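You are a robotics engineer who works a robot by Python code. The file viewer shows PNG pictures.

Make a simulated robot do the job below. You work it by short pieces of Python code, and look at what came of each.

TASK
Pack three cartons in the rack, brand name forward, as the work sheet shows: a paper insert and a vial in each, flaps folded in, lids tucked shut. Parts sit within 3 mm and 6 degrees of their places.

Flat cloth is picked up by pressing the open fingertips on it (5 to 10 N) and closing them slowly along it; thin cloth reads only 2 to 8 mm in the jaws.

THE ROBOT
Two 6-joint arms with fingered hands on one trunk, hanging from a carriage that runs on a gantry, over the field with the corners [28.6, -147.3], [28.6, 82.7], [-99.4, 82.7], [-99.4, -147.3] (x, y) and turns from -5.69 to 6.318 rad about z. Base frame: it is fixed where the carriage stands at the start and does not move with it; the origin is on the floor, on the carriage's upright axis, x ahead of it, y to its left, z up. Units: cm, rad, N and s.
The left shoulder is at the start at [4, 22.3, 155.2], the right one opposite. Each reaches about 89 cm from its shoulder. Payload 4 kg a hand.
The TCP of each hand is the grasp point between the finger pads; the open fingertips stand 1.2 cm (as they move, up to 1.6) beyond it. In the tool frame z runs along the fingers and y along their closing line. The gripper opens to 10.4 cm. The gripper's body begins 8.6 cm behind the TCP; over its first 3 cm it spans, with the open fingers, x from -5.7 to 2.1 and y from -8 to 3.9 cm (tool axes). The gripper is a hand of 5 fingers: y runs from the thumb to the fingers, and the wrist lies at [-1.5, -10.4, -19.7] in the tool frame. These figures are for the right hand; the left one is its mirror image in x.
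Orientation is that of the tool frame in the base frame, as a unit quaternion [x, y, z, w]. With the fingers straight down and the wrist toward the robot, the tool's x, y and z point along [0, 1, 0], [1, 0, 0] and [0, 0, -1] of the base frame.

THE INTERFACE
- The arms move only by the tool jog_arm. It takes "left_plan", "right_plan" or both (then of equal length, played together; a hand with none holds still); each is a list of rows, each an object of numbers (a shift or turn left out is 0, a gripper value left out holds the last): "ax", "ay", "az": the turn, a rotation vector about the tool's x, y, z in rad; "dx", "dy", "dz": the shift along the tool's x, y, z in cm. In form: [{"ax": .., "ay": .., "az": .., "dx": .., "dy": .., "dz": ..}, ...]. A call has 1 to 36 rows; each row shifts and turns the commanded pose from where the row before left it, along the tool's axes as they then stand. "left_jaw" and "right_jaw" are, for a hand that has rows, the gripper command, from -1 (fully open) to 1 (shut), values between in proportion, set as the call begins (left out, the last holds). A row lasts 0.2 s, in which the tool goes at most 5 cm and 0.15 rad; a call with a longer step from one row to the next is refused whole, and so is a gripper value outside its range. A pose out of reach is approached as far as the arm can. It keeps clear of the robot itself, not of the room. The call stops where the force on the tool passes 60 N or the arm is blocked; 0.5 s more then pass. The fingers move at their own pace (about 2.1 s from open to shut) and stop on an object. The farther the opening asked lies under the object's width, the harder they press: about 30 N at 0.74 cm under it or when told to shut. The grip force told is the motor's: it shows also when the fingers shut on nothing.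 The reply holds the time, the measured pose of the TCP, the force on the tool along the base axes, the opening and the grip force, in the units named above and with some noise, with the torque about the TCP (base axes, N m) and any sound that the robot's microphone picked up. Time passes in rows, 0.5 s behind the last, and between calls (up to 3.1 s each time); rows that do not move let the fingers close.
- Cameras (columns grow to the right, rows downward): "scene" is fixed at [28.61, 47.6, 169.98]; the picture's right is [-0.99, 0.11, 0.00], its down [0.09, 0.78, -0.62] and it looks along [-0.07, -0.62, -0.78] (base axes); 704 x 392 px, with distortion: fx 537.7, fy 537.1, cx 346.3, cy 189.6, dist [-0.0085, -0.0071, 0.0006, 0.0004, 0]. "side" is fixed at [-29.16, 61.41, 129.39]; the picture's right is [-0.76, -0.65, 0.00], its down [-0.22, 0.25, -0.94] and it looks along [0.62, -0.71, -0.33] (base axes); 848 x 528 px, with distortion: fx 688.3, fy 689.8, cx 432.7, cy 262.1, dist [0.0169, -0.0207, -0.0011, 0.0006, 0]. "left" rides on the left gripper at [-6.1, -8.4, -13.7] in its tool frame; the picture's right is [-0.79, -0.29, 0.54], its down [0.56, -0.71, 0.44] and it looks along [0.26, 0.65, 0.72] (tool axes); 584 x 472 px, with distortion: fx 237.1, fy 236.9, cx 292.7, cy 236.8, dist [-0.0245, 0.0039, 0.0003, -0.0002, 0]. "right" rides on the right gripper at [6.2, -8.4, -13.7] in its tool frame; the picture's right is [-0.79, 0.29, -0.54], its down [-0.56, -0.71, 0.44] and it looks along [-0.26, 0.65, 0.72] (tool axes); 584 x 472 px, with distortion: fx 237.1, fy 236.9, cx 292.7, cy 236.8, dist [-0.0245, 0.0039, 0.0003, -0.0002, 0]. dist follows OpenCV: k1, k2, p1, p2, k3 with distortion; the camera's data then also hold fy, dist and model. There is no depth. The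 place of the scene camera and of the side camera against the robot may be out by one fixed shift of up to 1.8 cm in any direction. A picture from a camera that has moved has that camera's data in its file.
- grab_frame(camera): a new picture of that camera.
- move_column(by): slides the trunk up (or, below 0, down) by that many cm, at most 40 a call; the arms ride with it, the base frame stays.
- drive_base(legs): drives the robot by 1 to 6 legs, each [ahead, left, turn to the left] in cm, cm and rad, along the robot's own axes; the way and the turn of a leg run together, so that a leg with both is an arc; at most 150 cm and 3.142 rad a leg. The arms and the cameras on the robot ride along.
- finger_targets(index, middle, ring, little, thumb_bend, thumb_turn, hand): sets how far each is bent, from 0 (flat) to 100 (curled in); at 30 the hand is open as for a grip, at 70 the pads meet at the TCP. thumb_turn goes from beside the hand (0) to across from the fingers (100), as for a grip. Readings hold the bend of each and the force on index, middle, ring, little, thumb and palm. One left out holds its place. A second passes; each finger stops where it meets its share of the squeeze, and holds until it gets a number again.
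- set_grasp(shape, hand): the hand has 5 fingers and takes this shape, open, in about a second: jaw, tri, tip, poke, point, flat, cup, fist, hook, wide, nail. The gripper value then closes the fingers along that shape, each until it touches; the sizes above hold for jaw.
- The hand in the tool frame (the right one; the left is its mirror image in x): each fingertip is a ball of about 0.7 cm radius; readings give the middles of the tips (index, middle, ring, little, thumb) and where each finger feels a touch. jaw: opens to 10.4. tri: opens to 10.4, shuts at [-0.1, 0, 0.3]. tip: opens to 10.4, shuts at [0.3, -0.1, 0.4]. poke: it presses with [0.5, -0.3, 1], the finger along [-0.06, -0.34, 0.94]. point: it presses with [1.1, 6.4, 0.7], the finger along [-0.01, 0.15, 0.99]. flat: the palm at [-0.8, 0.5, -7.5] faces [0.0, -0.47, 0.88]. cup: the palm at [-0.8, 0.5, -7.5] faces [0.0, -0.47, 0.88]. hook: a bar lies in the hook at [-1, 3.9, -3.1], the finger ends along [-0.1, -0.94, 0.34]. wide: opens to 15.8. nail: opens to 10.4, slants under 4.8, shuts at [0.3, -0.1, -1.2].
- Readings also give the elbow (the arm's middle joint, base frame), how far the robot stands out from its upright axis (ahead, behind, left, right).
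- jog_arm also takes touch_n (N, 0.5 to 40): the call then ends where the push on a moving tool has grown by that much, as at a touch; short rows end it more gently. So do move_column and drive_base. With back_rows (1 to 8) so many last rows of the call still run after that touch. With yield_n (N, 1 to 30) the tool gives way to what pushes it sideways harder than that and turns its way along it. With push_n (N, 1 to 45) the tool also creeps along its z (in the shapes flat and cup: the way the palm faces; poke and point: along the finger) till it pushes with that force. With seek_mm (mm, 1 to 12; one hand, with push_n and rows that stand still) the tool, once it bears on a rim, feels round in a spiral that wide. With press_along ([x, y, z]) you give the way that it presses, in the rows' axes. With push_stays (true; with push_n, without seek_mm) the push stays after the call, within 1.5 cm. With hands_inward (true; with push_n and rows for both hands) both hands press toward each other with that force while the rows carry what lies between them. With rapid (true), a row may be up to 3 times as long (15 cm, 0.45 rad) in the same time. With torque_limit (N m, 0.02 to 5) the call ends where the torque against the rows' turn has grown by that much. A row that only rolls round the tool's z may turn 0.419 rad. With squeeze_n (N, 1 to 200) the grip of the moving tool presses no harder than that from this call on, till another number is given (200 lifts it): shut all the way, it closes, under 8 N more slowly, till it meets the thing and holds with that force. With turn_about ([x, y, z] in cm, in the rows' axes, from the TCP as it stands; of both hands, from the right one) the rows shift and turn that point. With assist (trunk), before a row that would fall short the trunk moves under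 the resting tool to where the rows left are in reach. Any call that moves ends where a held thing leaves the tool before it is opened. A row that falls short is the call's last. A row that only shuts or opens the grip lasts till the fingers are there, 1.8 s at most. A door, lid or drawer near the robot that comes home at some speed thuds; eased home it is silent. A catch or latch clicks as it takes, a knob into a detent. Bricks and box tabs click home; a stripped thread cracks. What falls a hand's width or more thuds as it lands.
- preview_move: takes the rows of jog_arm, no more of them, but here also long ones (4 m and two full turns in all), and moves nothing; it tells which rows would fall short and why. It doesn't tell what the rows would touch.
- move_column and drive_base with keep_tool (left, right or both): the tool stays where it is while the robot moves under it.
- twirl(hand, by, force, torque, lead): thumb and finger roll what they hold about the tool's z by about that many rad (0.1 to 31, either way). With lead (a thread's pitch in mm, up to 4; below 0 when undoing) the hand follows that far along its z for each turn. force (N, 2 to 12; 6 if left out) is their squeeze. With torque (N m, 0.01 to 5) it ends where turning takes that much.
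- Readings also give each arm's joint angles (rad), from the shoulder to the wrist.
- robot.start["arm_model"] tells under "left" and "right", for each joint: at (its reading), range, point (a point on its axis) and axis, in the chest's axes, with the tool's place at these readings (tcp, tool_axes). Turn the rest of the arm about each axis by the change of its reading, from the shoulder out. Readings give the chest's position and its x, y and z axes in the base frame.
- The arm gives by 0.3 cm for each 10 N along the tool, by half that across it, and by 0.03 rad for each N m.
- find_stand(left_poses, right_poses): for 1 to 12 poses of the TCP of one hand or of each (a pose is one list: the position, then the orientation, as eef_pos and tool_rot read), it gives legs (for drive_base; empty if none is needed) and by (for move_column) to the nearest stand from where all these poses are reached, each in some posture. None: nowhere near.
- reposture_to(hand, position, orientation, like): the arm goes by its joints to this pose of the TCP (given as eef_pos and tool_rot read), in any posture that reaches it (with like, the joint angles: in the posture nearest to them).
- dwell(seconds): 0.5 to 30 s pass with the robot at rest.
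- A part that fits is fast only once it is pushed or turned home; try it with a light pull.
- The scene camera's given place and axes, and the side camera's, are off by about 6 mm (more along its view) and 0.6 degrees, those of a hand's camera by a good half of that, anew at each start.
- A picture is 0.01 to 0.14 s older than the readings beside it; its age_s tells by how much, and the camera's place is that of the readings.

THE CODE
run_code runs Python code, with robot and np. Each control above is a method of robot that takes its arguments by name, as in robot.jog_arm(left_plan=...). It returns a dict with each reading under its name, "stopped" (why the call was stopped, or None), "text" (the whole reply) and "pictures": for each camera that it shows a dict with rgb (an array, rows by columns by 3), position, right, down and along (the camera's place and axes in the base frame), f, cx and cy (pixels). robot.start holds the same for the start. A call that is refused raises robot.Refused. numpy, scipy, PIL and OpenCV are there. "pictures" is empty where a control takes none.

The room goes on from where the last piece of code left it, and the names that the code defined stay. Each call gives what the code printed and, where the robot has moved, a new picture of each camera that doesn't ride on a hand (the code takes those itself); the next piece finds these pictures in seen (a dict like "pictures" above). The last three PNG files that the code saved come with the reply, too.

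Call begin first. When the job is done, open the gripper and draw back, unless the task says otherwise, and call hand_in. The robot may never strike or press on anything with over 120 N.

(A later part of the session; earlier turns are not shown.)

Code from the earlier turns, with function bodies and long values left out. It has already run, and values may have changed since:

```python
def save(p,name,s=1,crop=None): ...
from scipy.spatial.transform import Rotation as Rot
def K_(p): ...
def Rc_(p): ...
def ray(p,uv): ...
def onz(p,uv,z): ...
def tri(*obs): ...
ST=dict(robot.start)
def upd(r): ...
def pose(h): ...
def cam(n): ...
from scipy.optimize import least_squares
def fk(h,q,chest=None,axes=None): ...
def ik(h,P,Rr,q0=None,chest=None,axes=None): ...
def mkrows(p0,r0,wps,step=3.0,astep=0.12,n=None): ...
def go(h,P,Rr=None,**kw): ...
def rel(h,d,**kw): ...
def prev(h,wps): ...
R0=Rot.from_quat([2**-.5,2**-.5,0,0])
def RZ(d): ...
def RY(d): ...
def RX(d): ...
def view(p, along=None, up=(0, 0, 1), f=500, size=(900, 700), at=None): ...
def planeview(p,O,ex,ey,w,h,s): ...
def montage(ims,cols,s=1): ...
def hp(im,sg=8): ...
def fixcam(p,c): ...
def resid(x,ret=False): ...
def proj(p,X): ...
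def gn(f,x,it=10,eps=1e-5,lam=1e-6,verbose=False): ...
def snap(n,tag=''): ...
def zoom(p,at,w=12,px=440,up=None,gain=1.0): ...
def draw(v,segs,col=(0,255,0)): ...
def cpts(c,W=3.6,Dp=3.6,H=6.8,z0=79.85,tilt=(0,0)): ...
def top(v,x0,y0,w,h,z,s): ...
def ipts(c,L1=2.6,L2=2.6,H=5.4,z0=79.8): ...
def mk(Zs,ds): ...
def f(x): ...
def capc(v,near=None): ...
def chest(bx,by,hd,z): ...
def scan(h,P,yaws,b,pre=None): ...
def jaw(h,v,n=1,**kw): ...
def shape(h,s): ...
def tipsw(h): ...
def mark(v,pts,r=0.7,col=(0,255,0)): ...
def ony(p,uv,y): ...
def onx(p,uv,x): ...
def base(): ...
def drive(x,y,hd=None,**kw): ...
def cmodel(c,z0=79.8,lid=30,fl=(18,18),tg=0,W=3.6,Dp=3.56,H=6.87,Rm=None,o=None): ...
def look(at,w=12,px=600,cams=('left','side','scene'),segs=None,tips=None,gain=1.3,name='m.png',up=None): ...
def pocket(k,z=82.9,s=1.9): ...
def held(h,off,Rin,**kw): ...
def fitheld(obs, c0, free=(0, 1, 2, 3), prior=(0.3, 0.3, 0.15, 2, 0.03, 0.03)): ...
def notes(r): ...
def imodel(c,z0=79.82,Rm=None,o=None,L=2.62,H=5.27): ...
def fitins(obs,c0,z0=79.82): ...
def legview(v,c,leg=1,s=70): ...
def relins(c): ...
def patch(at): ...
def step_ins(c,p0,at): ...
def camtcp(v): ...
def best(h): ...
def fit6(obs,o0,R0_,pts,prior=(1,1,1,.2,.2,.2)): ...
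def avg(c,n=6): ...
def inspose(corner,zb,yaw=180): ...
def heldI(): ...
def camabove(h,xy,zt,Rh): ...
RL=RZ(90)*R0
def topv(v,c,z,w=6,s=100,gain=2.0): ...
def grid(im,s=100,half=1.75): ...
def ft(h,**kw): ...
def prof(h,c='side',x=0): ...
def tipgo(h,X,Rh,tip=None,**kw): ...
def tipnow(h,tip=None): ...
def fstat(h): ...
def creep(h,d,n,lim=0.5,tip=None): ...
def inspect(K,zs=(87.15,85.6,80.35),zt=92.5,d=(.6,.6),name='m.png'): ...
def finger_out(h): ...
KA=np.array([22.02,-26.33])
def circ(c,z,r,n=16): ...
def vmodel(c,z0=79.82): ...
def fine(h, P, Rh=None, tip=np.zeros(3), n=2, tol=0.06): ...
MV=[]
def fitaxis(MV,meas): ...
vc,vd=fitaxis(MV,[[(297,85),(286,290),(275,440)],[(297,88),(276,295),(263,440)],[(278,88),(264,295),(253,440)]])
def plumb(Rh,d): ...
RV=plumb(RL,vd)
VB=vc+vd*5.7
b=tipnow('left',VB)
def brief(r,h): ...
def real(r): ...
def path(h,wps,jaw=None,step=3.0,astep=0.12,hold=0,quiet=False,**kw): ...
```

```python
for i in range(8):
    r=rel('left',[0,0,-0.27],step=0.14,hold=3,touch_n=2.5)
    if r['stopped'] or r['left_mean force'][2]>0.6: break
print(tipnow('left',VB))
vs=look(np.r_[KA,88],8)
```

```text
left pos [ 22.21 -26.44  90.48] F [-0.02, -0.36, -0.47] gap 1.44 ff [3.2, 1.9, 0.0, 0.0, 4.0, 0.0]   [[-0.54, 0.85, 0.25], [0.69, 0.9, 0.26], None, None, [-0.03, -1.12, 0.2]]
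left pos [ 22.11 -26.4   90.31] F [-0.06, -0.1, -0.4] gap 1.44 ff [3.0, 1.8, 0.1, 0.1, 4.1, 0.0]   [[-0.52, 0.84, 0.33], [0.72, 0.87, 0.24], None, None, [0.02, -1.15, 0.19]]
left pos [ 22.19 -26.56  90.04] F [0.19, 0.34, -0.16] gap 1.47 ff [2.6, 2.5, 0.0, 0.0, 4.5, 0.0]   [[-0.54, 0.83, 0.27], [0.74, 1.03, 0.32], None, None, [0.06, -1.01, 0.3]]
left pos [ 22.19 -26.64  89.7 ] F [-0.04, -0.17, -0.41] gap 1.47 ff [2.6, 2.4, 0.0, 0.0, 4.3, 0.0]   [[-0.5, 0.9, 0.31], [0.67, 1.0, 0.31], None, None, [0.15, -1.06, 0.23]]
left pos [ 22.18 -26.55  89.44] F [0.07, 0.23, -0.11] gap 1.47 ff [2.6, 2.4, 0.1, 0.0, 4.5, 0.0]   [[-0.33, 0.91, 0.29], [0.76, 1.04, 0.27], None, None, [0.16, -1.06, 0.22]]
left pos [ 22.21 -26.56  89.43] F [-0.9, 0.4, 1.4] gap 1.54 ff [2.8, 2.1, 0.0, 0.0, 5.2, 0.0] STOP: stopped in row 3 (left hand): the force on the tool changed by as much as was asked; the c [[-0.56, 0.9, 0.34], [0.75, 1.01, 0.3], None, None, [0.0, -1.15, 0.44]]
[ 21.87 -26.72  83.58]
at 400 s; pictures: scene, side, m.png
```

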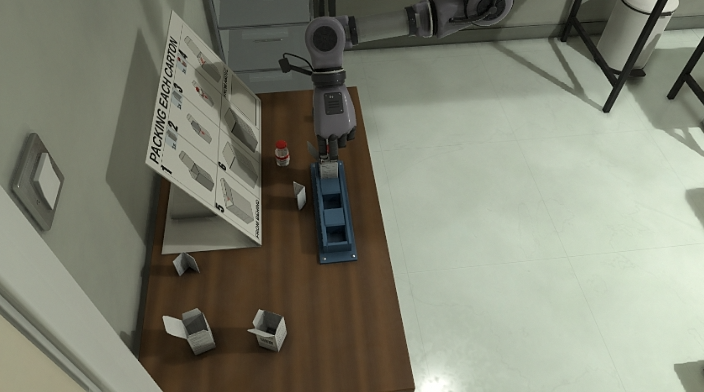

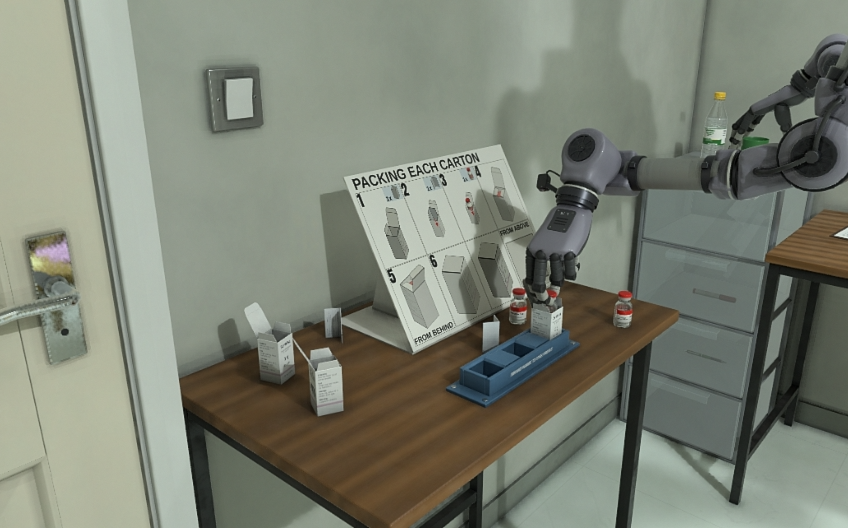

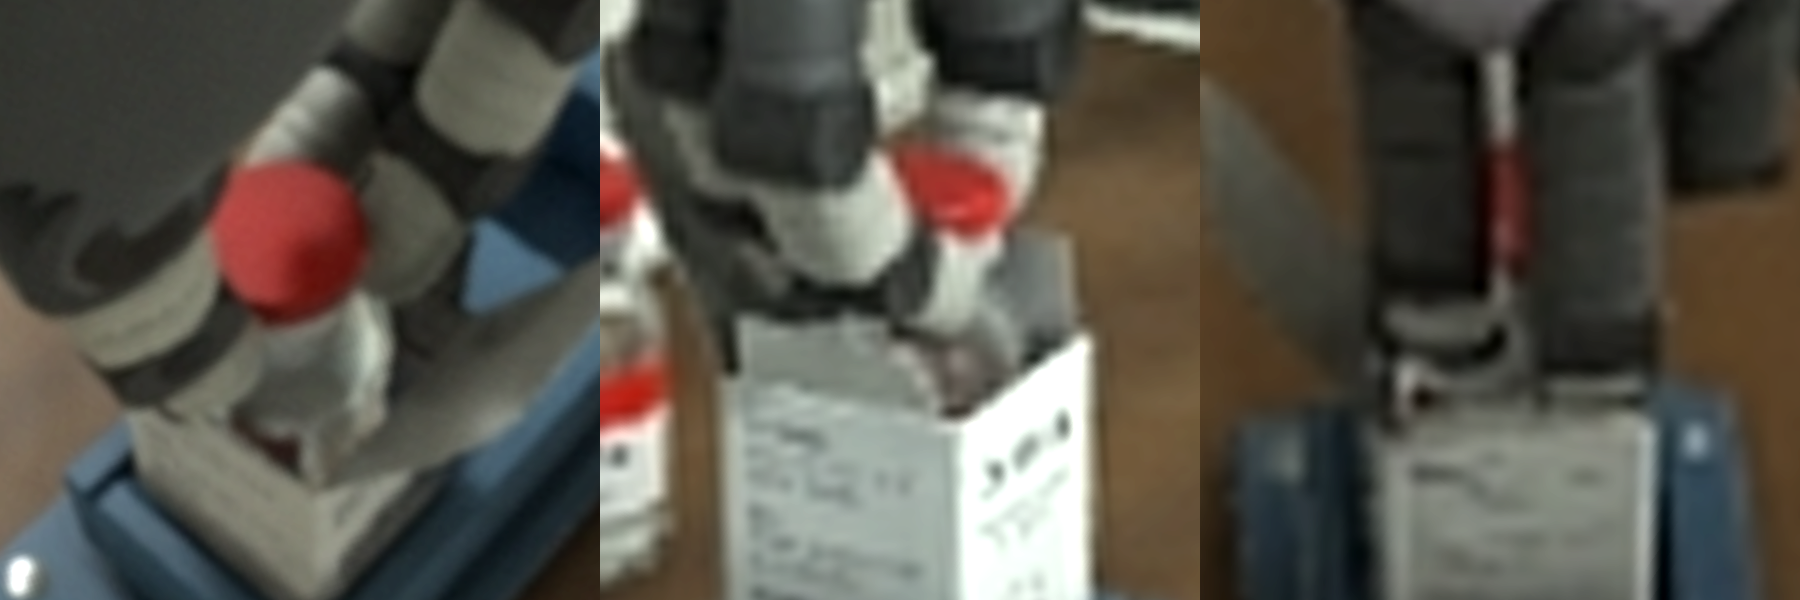

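```python
r=rel('left',[0,0.05,0.15],step=0.15,hold=2)
r=jaw('left',0.5,4);brief(r,'left')
r=rel('left',[0,0,4],step=1)
v=inspect(KA,zs=(87.15,86.3,85.6),d=(0,0))
```

```text
left pos [ 22.2  -26.51  89.67] F [-0.12, 0.33, -0.25] gap 1.55 ff [2.9, 2.1, 0.2, 0.0, 4.3, 0.0]   [[-0.56, 0.98, 0.32], [0.74, 1.02, 0.29], None, None, [0.03, -0.97, 0.22]]
left pos [ 22.2  -26.5   89.68] F [0.05, -0.21, -0.2] gap 2.7 ff [0.1, 0.0, 0.0, 0.1, 0.0, 0.1]   
left pos [ 22.19 -26.49  93.52] F [0.0, 0.3, 0.7] gap 2.7 ff [0.0, 0.0, 0.1, 0.0, 0.1, 0.0]   
[ 21.83 -26.33 106.25]
at 406 s; pictures: scene, side, m.png
```

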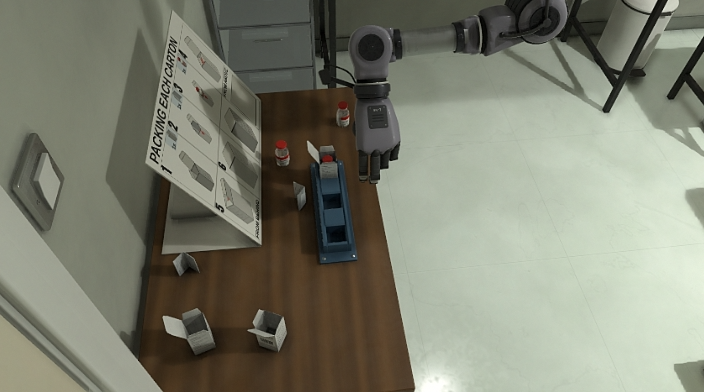

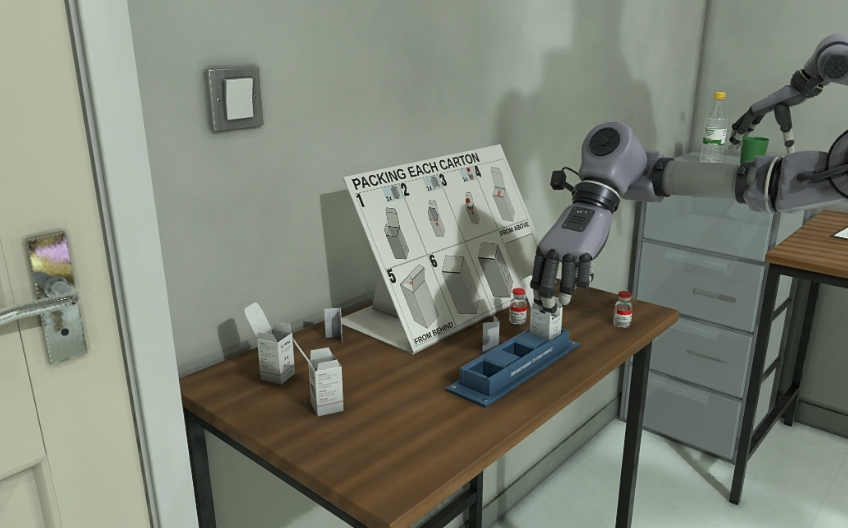

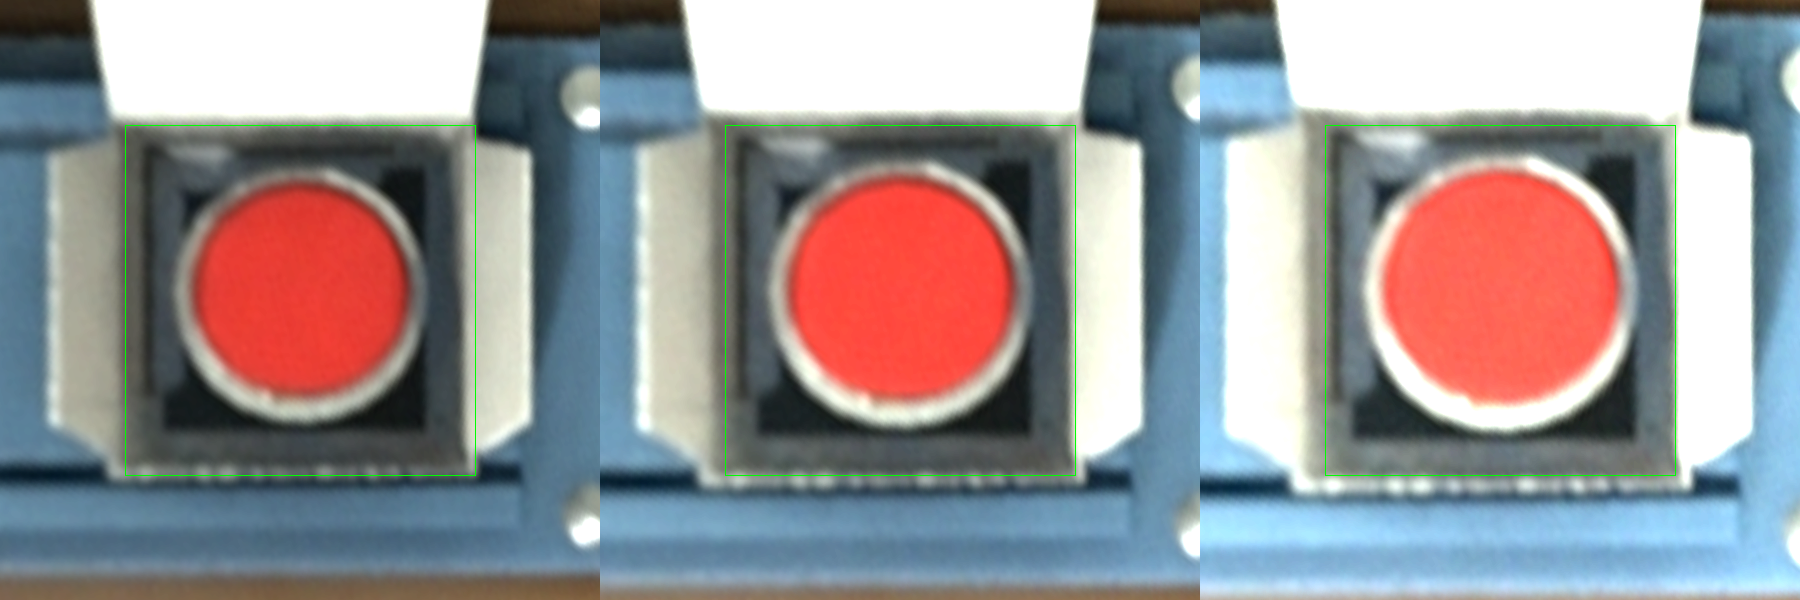

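```python
KA=np.array([22.04,-26.3])
jaw('left',-0.1,5,squeeze_n=4)
r=go('left',np.r_[KA+[0.05,0],93],RL,step=1.5,quiet=True)
r=go('left',np.r_[KA+[0.05,0],88.55],RL,step=0.7,hold=2,quiet=True);print(fine('left',np.r_[KA+[0.05,0],88.55]))
ims=[]
def two(at,w=8,px=400,cams=('left','side','scene')): return [zoom(snap(c),at,w,px,gain=1.4 if c!='side' else 1.1) for c in cams]
ims+=two(np.r_[KA,88])
for j in (0.2,0.45,0.7):
    r=jaw('left',j,4);brief(r,'left')
    ims+=two(np.r_[KA,88])
save(montage(ims[0::3]+ims[1::3]+ims[2::3],4),'m.png')
```

```text
[ 0.01  0.01 -0.16]
left pos [ 22.08 -26.33  88.49] F [0.14, -0.22, 0.3] gap 4.06 ff [0.0, 0.1, 0.0, 0.1, 0.1, 0.1]   
left pos [ 22.08 -26.33  88.49] F [-0.11, 0.1, 0.21] gap 2.94 ff [0.0, 0.1, 0.1, 0.0, 0.0, 0.1]   
left pos [ 22.18 -26.27  88.6 ] F [-0.1, 0.85, 1.11] gap 2.07 ff [0.1, 2.1, 0.0, 0.1, 0.0, 0.0]   [None, [1.01, 1.42, 1.03], None, None, None]
at 417 s; pictures: scene, side, m.png
```

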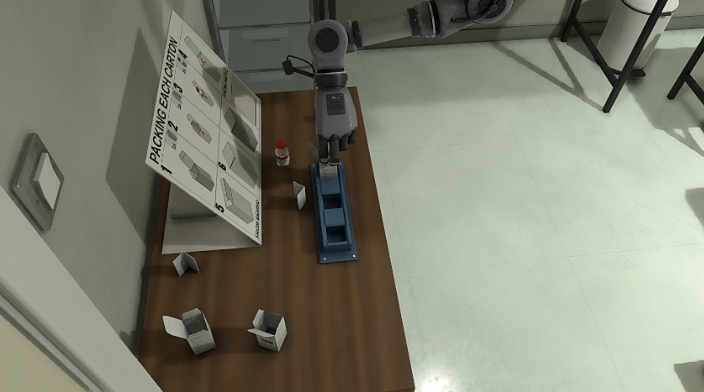

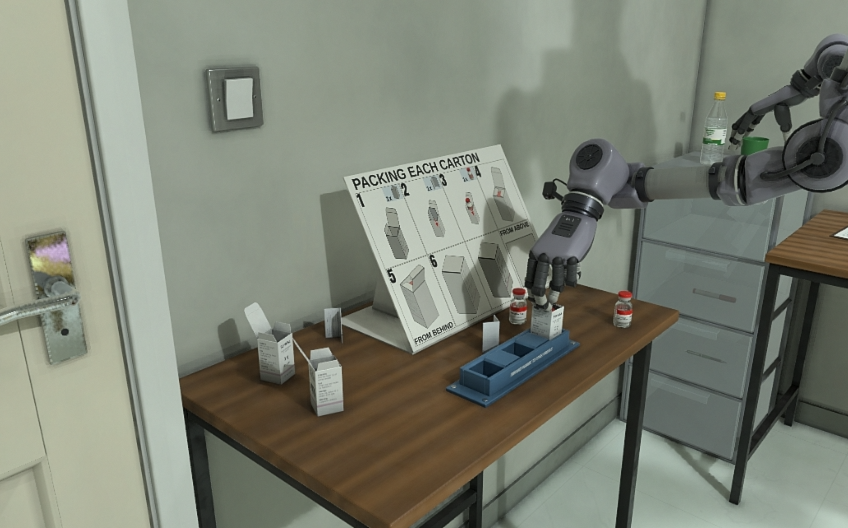

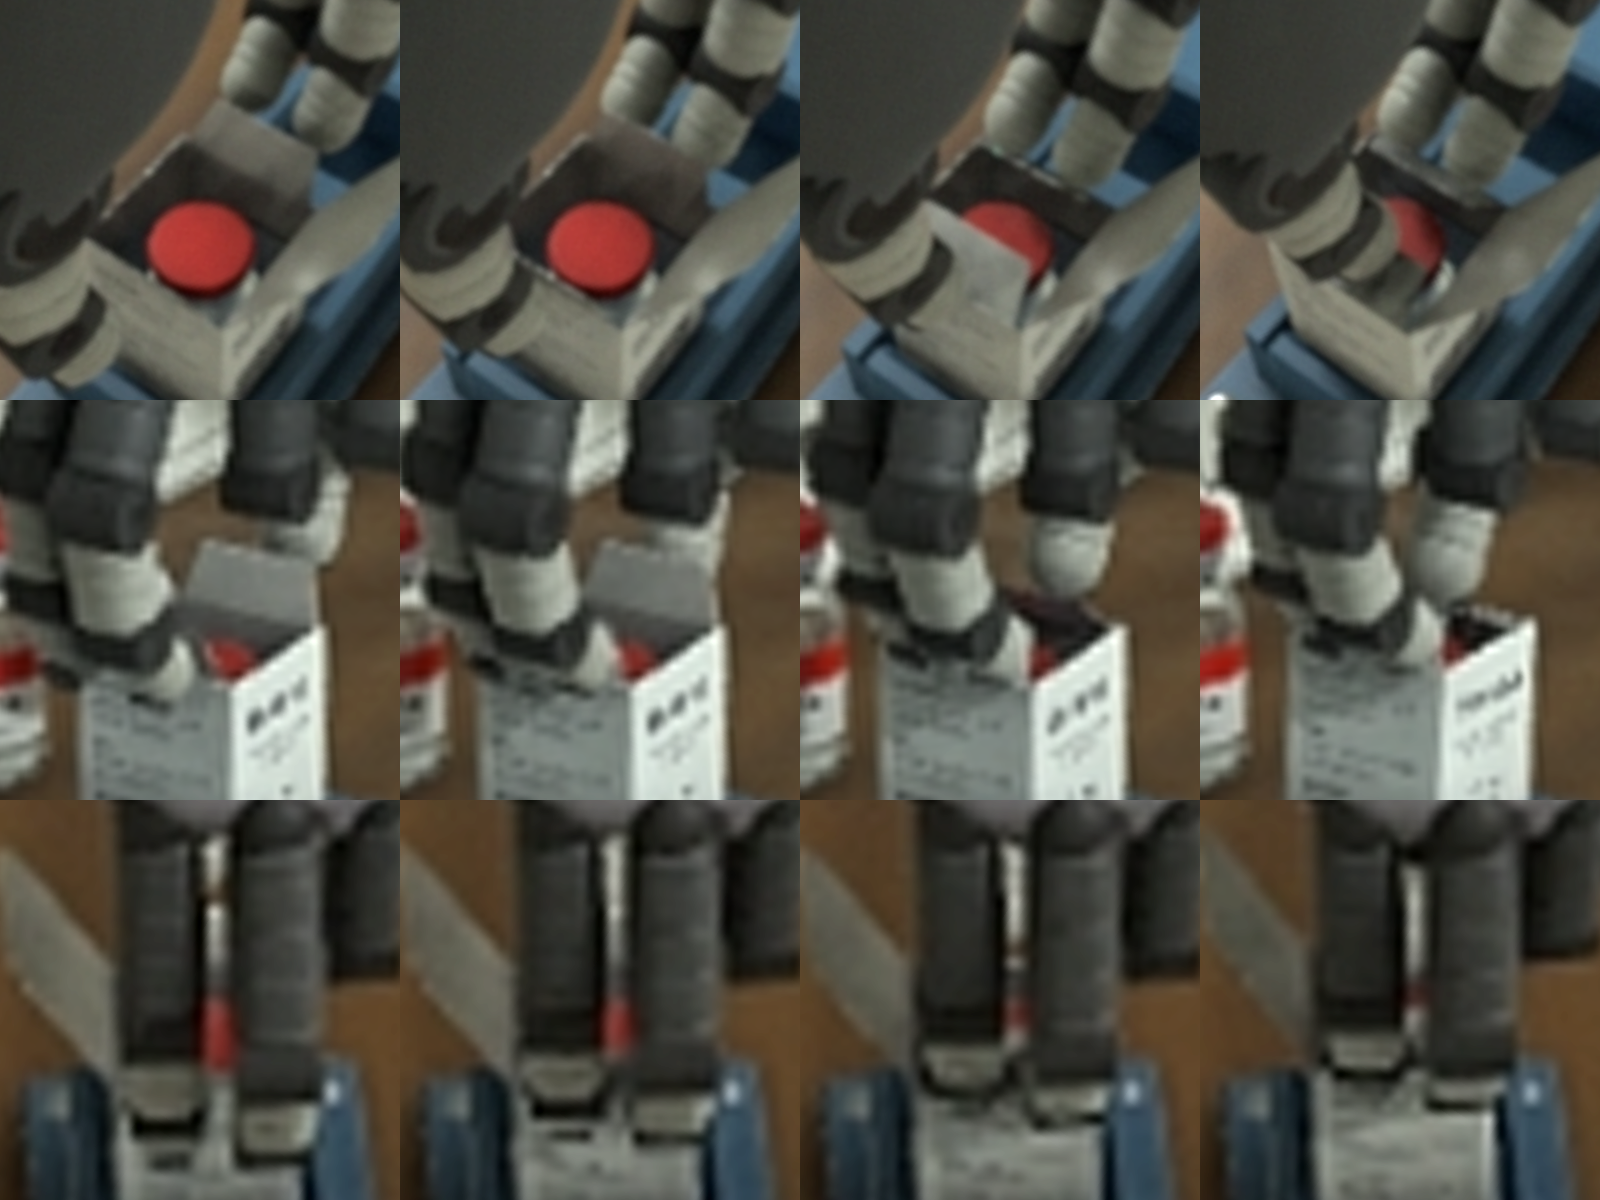

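```python
r=rel('left',[0,0,0.3],step=0.15,hold=2)
r=jaw('left',0.86,4);brief(r,'left')
ims=two(np.r_[KA,88])
for i in range(5):
    r=rel('left',[0,0,-0.15],step=0.15,hold=2)
    if fstat('left')>0.8: break
print(tipsw('left')[[0,1,4]],best('left')[0])
ims+=two(np.r_[KA,88])
save(montage(ims,3),'m.png')
```

```text
left pos [ 22.07 -26.31  88.78] F [0.7, 0.8, 1.2] gap 2.06 ff [0.1, 1.0, 0.1, 0.1, 0.0, 0.1] STOP: stopped in row 3 (left hand): the held thing left the tool; the commanded pose is now the  [None, [1.03, 1.39, 1.13], None, None, None]
left pos [ 22.07 -26.36  88.8 ] F [-0.18, 0.7, 0.29] gap 2.08 ff [0.1, 1.2, 0.1, 0.1, 0.0, 0.1]   [None, [1.01, 1.36, 1.09], None, None, None]
left pos [ 22.24 -26.31  88.58] F [-0.11, 1.81, 2.43] gap 2.05 ff [0.0, 2.9, 0.0, 0.0, 0.1, 0.0]   [None, [0.95, 1.33, 1.08], None, None, None]
[[ 22.96 -24.65  88.23]
 [ 21.22 -24.71  88.26]
 [ 22.34 -27.7   88.31]] [ 22.06 -26.35  88.63]
at 427 s; pictures: scene, side, m.png
```

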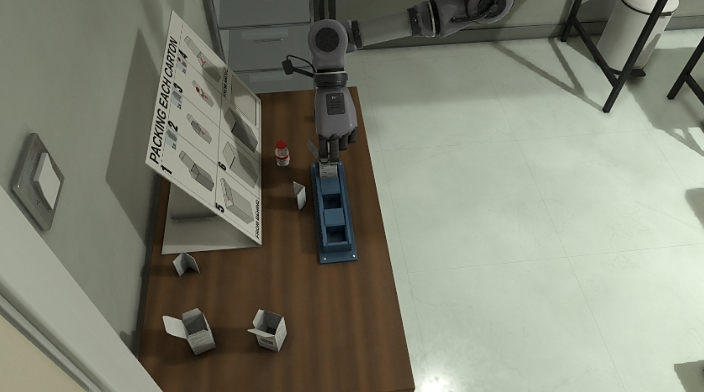

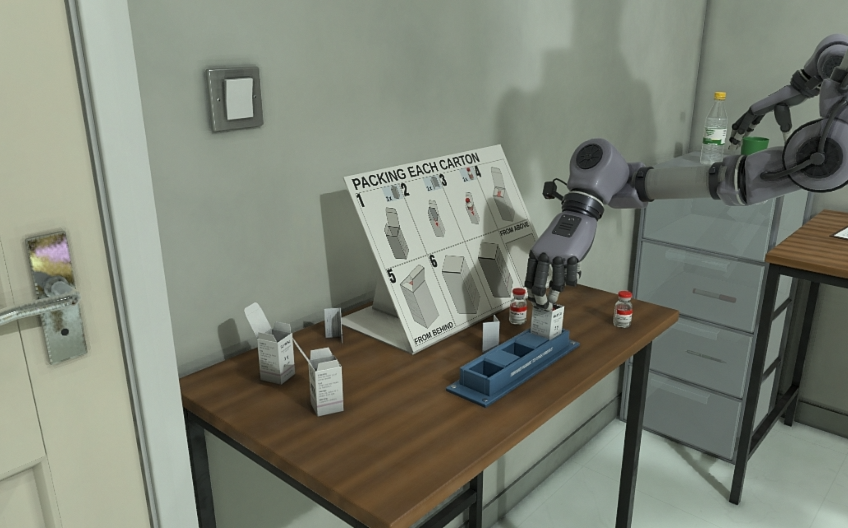

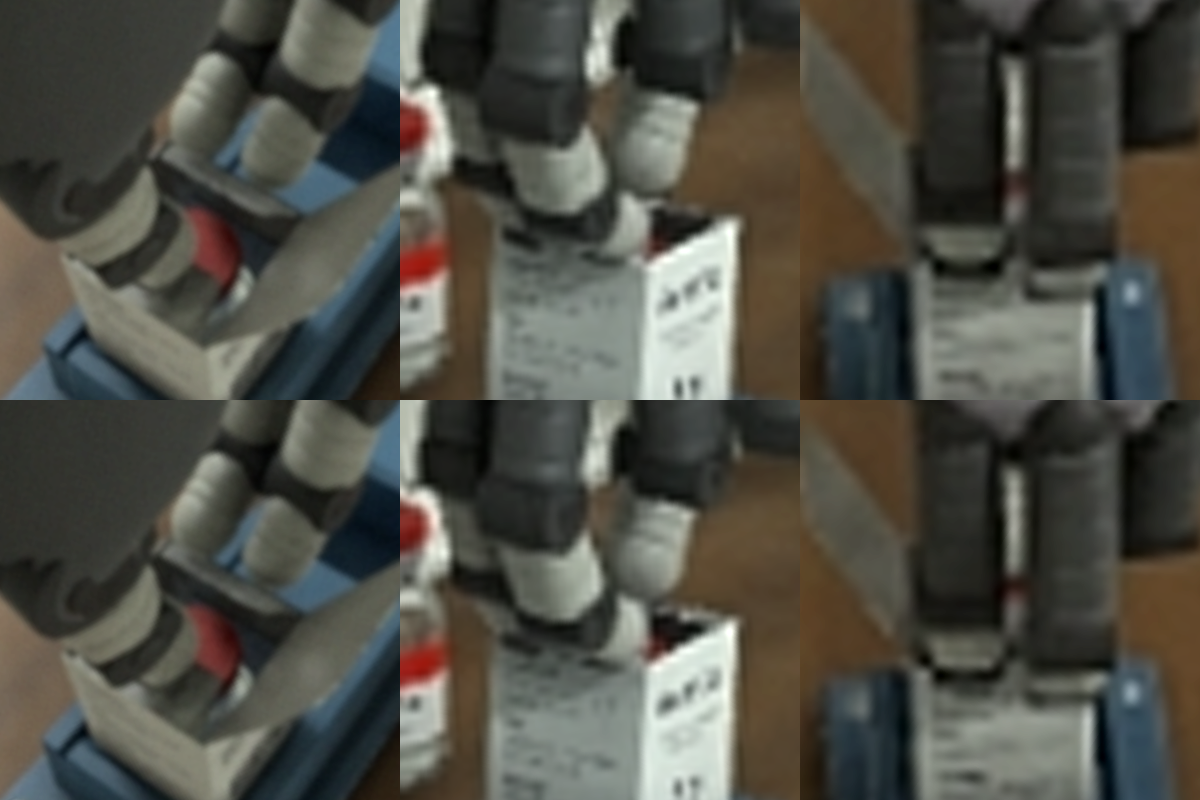

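```python
r=jaw('left',0.45,4);brief(r,'left')
r=rel('left',[0,0,3.5],step=0.7,hold=1)
r=go('left',[17,-21,93],RL,step=1.5,hold=2,quiet=True)
vs=look(np.r_[KA,87.5],8,segs=cmodel([*KA,0],z0=80.27,fl=None))
```

```text
left pos [ 22.08 -26.48  88.52] F [0.14, 0.58, 0.81] gap 2.9 ff [0.0, 0.1, 0.0, 0.2, 0.1, 0.1]   
left pos [ 22.14 -26.47  91.93] F [0.7, 0.0, 0.3] gap 2.9 ff [0.0, 0.0, 0.1, 0.0, 0.1, 0.1]
at 431 s; pictures: scene, side, m.png
```

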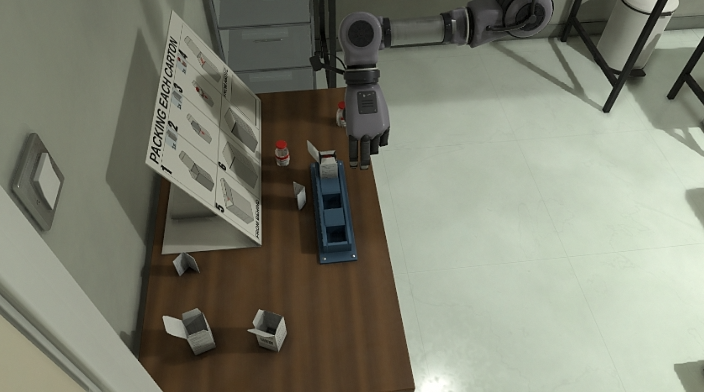

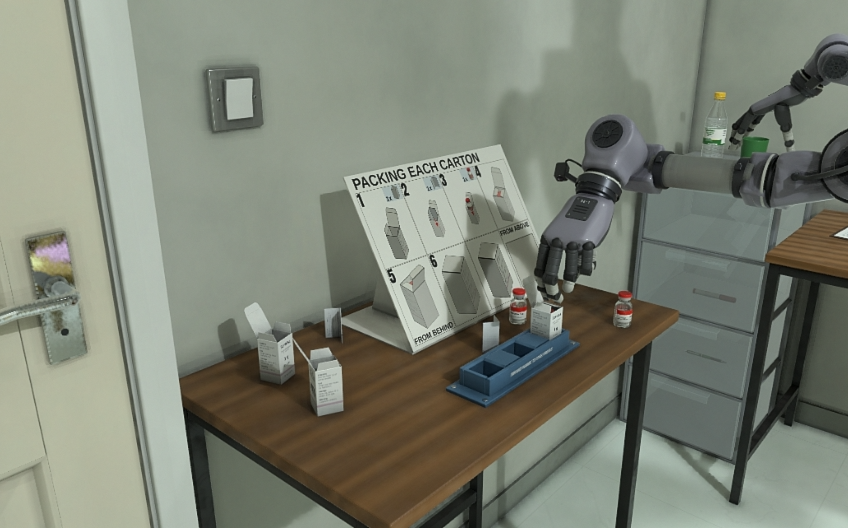

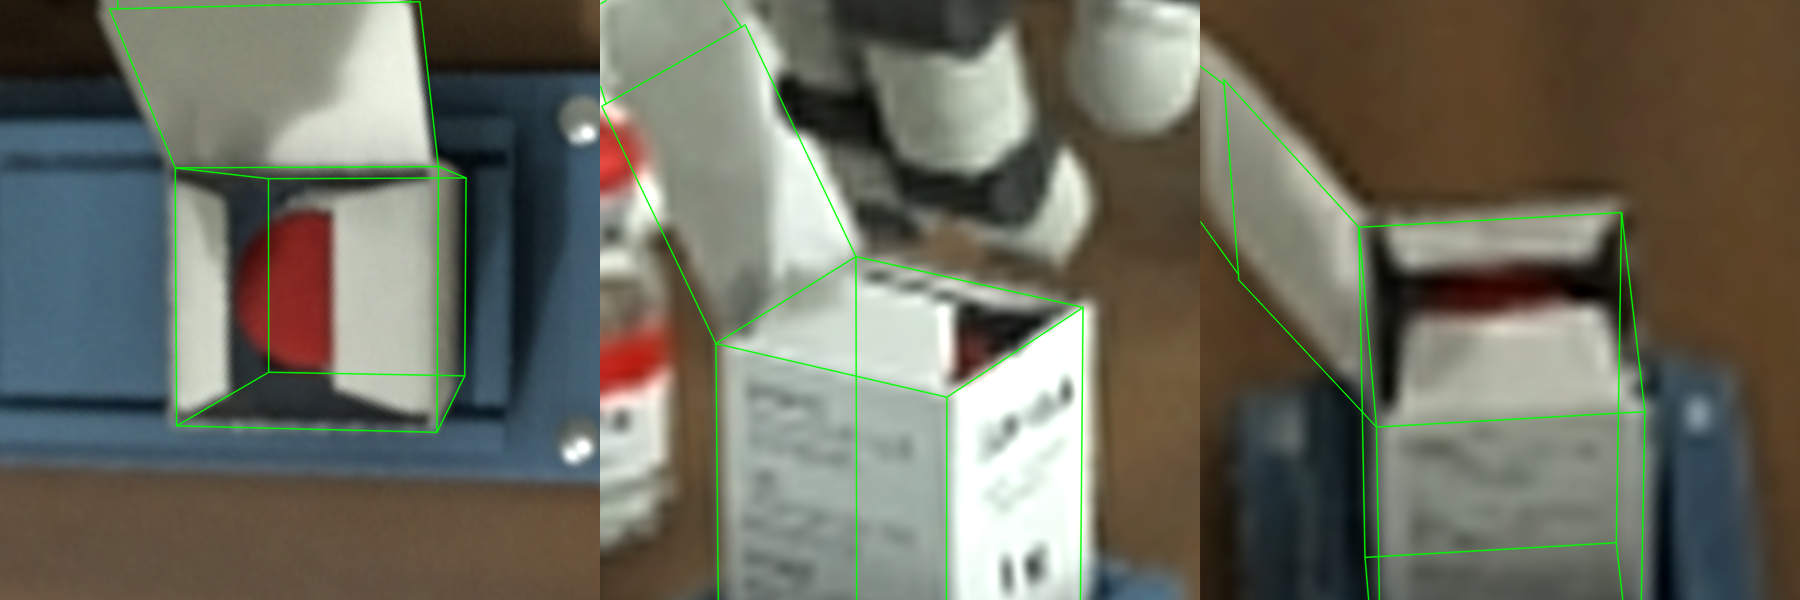

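```python
jaw('left',0.88,4)
r=go('left',np.r_[KA+[0.05,0],92],RL,step=1.5,quiet=True)
r=go('left',np.r_[KA+[0.05,0],89.6],RL,step=0.7,hold=2,quiet=True);print(fine('left',np.r_[KA+[0.05,0],89.6]))
for i in range(9):
    r=rel('left',[0,0,-0.18],step=0.18,hold=2)
    if fstat('left')>0.8: break
print(best('left')[0])
ims=two(np.r_[KA,87.5])
r=rel('left',[0,0,3.5],step=0.7,quiet=True)
r=go('left',[17,-21,93],RL,step=1.5,hold=2,quiet=True)
ims+=two(np.r_[KA,87.5])
save(montage(ims,3),'m.png')
```

```text
[-0.07 -0.06  0.13]
left pos [ 21.98 -26.28  89.31] F [0.17, -0.04, -0.32] gap 0.6 ff [0.0, 0.1, 0.0, 0.0, 0.0, 0.1]   
left pos [ 22.02 -26.36  89.36] F [0.1, 0.07, 0.05] gap 0.6 ff [0.0, 0.1, 0.1, 0.0, 0.0, 0.1]   
left pos [ 22.09 -26.37  89.06] F [0.05, 0.09, -0.15] gap 0.6 ff [0.1, 0.0, 0.0, 0.0, 0.0, 0.0]   
left pos [ 22.09 -26.39  88.84] F [-0.17, 0.34, -0.09] gap 0.6 ff [0.1, 0.0, 0.1, 0.0, 0.0, 0.0]   
left pos [ 22.08 -26.4   88.58] F [-0.17, 0.1, -0.36] gap 0.6 ff [0.1, 0.1, 0.0, 0.0, 0.0, 0.1]   
left pos [ 22.08 -26.41  88.54] F [-0.44, -0.01, 0.39] gap 0.6 ff [0.0, 0.0, 0.0, 0.0, 0.4, 0.0]   [None, None, None, None, [-0.41, -1.51, 1.2]]
left pos [ 21.97 -26.37  88.5 ] F [-0.07, 0.08, 1.73] gap 0.69 ff [0.0, 0.1, 0.0, 0.1, 2.4, 0.0]   [None, None, None, None, [-0.29, -1.47, 1.18]]
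   > heard: thud, thud
[ 21.94 -26.39  88.45]
at 444 s; pictures: scene, side, m.png
```

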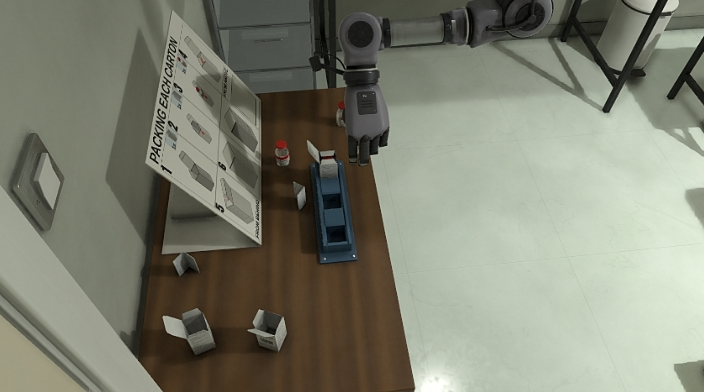

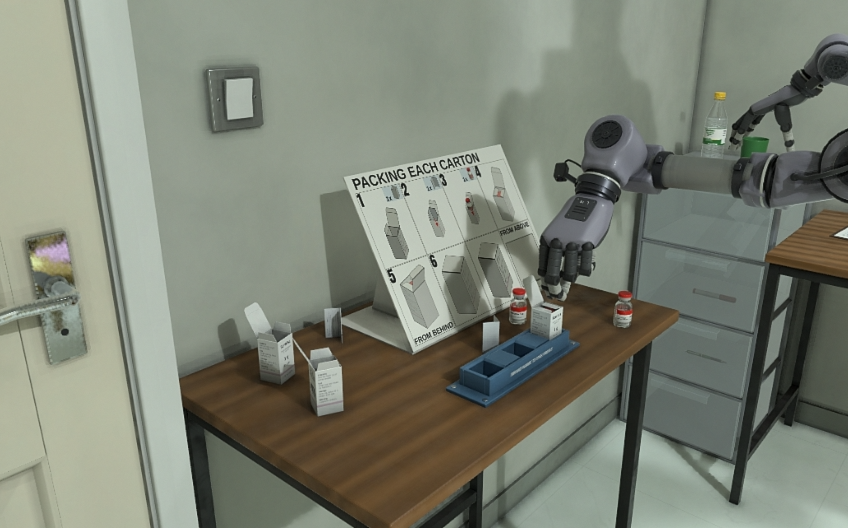

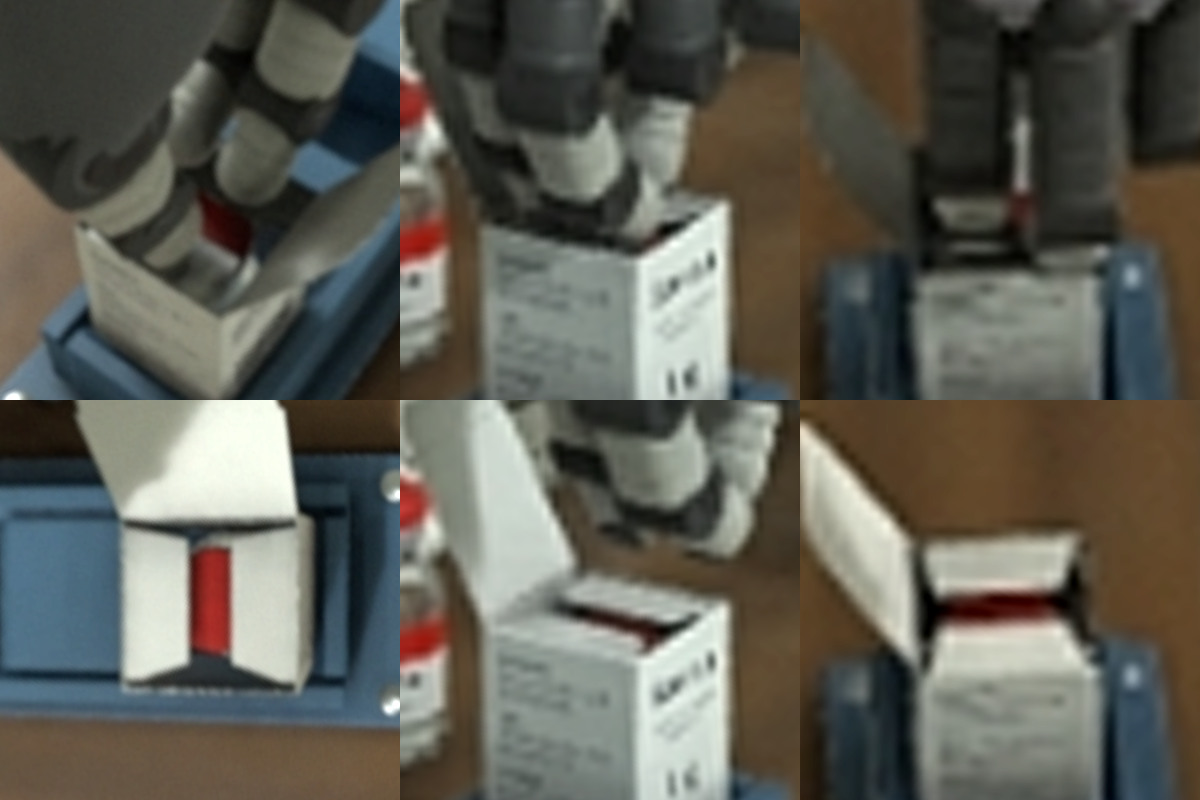

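```python
def scanp(h,P,pitches,b,yaw=0):
    C,A=chest(*b);q=np.array([0.1,.3,0,1.8,.2,-1.2,0])
    for pt in pitches:
        q,e=ik(h,np.array(P,float),RZ(yaw)*RY(pt)*R0,q,C,A);pts=fk(h,q,C,A)[2];print(pt,q,round(e,1),'elbow',pts[3],'wrist',pts[5])
for b in [(-25,2,0,147),(-30,2,0,132),(-30,8,0,128),(-22,14,-20,135)]:
    print(b);scanp('right',[25.3,-26.3,90.7],[0,-20,-40,-60,-75],b)
```

```text
(-25, 2, 0, 147)
0 [ 0.06  0.03  0.    1.54  0.03 -0.95 -0.  ] 0.0 elbow [-16.08 -21.41 112.82] wrist [ 14.86 -27.79 110.43]
-20 [-0.1   0.03  0.    1.55  0.03 -0.45 -0.  ] 0.0 elbow [-21.54 -21.43 112.48] wrist [  8.74 -27.79 105.67]
-40 [-0.15  0.03  0.    1.36 -0.02  0.13  0.04] 0.0 elbow [-23.29 -21.29 112.54] wrist [  4.62 -27.79  99.1 ]
-60 [-0.05  0.02  0.    0.97  0.01  0.77  0.02] 0.0 elbow [-19.77 -21.09 112.48] wrist [  2.99 -27.79  91.52]
-75 [0.29 0.02 0.   0.19 0.   1.46 0.02] 0.4 elbow [ -8.15 -20.92 114.94] wrist [  3.38 -27.72  86.24]
(-30, 2, 0, 132)
0 [ 0.26  0.04  0.    1.77  0.04 -1.38  0.01] 0.0 elbow [-14.26 -21.67  99.54] wrist [ 14.86 -27.79 110.43]
-20 [ 0.05  0.04  0.    1.87  0.03 -0.93  0.02] 0.0 elbow [-21.36 -21.83  97.8 ] wrist [  8.74 -27.79 105.67]
-40 [-0.1   0.04  0.    1.81  0.01 -0.37  0.03] 0.0 elbow [-26.42 -21.74  97.48] wrist [  4.62 -27.79  99.1 ]
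-60 [-0.13  0.03  0.    1.61  0.04  0.22 -0.01] 0.0 elbow [-27.47 -21.48  97.5 ] wrist [  2.99 -27.79  91.52]
-75 [-0.06  0.03  0.    1.34  0.02  0.68  0.01] 0.0 elbow [-25.13 -21.27  97.48] wrist [  3.54 -27.79  85.72]
(-30, 8, 0, 128)
0 [ 0.29  0.25  0.    1.82  0.23 -1.46  0.06] 0.0 elbow [-13.48 -22.72  96.92] wrist [ 14.86 -27.79 110.43]
-20 [ 0.06  0.28  0.    1.94  0.2  -1.    0.12] 0.0 elbow [-21.02 -23.95  95.2 ] wrist [  8.74 -27.79 105.67]
-40 [-0.11  0.27  0.    1.89  0.08 -0.43  0.2 ] 0.0 elbow [-26.47 -23.44  94.69] wrist [  4.62 -27.79  99.1 ]
-60 [-0.16  0.25  0.    1.76  0.51  0.11 -0.26] 0.5 elbow [-28.23 -22.94  94.63] wrist [  3.08 -28.23  91.07]
-75 [-0.1   0.18  0.    1.48  0.16  0.56  0.03] 0.0 elbow [-26.23 -20.52  94.02] wrist [  3.54 -27.79  85.72]
(-22, 14, -20, 135)
0 [ 0.35 -0.05  0.    1.58  0.17 -1.32 -0.34] 0.0 elbow [-11.71 -11.76 103.68] wrist [ 14.86 -27.79 110.43]
-20 [ 0.15  0.02  0.    1.72  0.38 -0.94 -0.41] 0.0 elbow [-18.45 -11.71 101.43] wrist [  8.74 -27.79 105.67]
-40 [ 0.02  0.1   0.    1.73  0.8  -0.52 -0.71] 0.0 elbow [-23.6  -12.63 100.8 ] wrist [  4.62 -27.8   99.11]
-60 [ 0.01  0.29  0.    1.49  2.32 -0.42 -2.03] 0.0 elbow [-25.91 -18.62 102.02] wrist [  2.99 -27.81  91.53]
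-75 [ 0.13  0.26  0.    1.07  2.83 -0.87 -2.54] 0.0 elbow [-22.19 -19.24 102.43] wrist [  3.54 -27.81  85.73]
at 444 s; pictures: none, as the robot has not moved
```

```python
r=go('left',[16,-30,102],RZ(45)*R0,step=2,quiet=True)
r=go('left',[17,-34,104],R0,step=2,quiet=True)
print(pose('right')[0],base())
drive(-33,2,0);print(pose('left')[0],pose('right')[0])
r=go('right',[5,-27,110],R0,step=2)
r=go('left',[4,32,110],R0,step=2)
r=upd(robot.move_column(by=-12));print(ST['chest position'],real(r))
shape('right','tri');jaw('right',0.62,5,squeeze_n=4)
r=upd(robot.move_column(by=-12,keep_tool='right'));print(ST['chest position'],real(r),pose('left')[0],pose('right')[0],ST['right_joint angles'])
scanp('right',[25.3,-26.3,90.7],[0,-20,-40,-60],(*base(),ST['chest position'][2]))
```

```text
[ 14.1  -98.63 103.76] (-20.46, -64.48, np.float64(-0.4927315565767712))
base [-32.99   2.04  -0.26] None []
[  4.7   32.57 103.89] [  1.76 -31.9  103.61]
right pos [  5.1  -26.96 110.32] F [-1.2, 0.3, -0.1] gap 10.37 ff [0.0, 0.0, 0.0, 0.0, 0.0, 0.1]   
left pos [  4.02  32.11 109.92] F [-0.1, -0.1, -0.7] gap 0.62 ff [0.0, 0.0, 0.1, 0.0, 0.0, 0.0]   
[-33.09, 2.16, 135.48] []
[-33.01, 2.29, 130.42] ['right hand out of reach, approached as far as the arm can: row 1'] [ 4.19 32.15 93.2 ] [  4.99 -26.95  98.29] [-0.072, 0.168, 0.0, 2.503, 0.126, -1.777, 0.134]
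0 [ 0.36  0.04  0.    1.67  0.04 -1.39 -0.  ] 0.0 elbow [-14.12 -21.42  99.32] wrist [ 14.86 -27.79 110.43]
-20 [ 0.15  0.04  0.    1.81  0.04 -0.96  0.01] 0.0 elbow [-21.06 -21.6   96.86] wrist [  8.74 -27.79 105.67]
-40 [-0.01  0.04  0.    1.77  0.03 -0.42  0.01] 0.0 elbow [-26.29 -21.55  96.02] wrist [  4.62 -27.79  99.1 ]
-60 [-0.05  0.04  0.    1.57  0.01  0.17  0.03] 0.0 elbow [-27.68 -21.29  95.93] wrist [  2.99 -27.79  91.52]
at 462 s; pictures: scene, side
```

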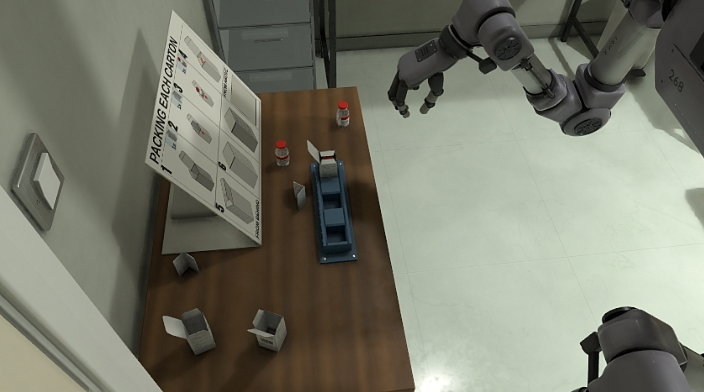

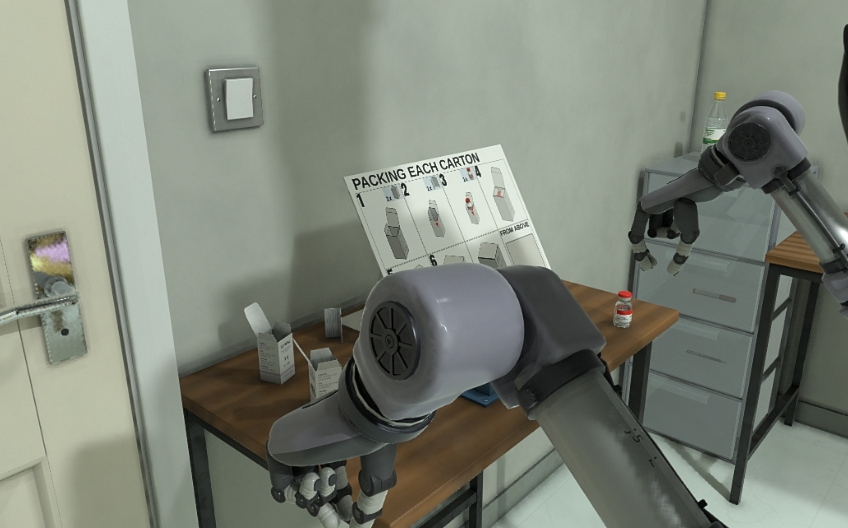

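```python
r=go('left',[0,32,80],R0,step=2)
r=go('right',[20,-26.3,96],R0,step=2)
r=upd(robot.move_column(by=-8.5,keep_tool='right'));print(ST['chest position'],real(r),pose('left')[0],pose('right')[0],ST['right_joint angles'],ST['left_elbow'])
scanp('right',[25.3,-26.3,90.7],[0,-20,-40,-50,-60],(*base(),ST['chest position'][2]))
r=go('right',[26,-26.3,95],R0,step=2,hold=2)
vs=look(np.r_[KA+[1.5,0],89],10,cams=('right','side','scene'),segs=cmodel([*KA,0],z0=80.27,fl=(-90,-90)),tips='right')
```

```text
left pos [-0.15 31.75 79.78] F [-0.9, 0.7, -0.1] gap 0.62 ff [0.0, 0.0, 0.0, 0.0, 0.0, 0.0]   
right pos [ 20.14 -26.13  96.07] F [0.3, -0.8, -0.2] gap 2.01 ff [0.0, 0.0, 0.0, 0.0, 0.0, 0.1]   
[-33.0, 2.13, 122.11] [] [-0.12 31.83 71.27] [ 20.09 -26.11  96.08] [0.459, 0.058, 0.0, 2.054, 0.072, -1.864, 0.028] [-41.98, 28.99, 90.26]
0 [ 0.47  0.04  0.    1.8   0.04 -1.62  0.01] 0.0 elbow [-10.77 -21.58  92.86] wrist [ 14.86 -27.79 110.43]
-20 [ 0.24  0.05  0.    1.97  0.04 -1.22  0.02] 0.0 elbow [-17.85 -21.86  89.49] wrist [  8.74 -27.79 105.67]
-40 [ 0.05  0.05  0.    1.98  0.03 -0.69  0.02] 0.0 elbow [-24.42 -21.88  87.92] wrist [  4.62 -27.79  99.1 ]
-50 [-0.02  0.05  0.    1.93  0.02 -0.39  0.03] 0.0 elbow [-26.65 -21.78  87.69] wrist [  3.47 -27.79  95.38]
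-60 [-0.05  0.04  0.    1.83 -0.03 -0.09  0.07] 0.0 elbow [-27.8  -21.63  87.62] wrist [  2.99 -27.79  91.52]
right pos [ 26.03 -26.32  94.94] F [-0.07, 0.09, -0.37] gap 2.01 ff [0.0, 0.0, 0.0, 0.1, 0.0, 0.0]
at 469 s; pictures: scene, side, m.png
```

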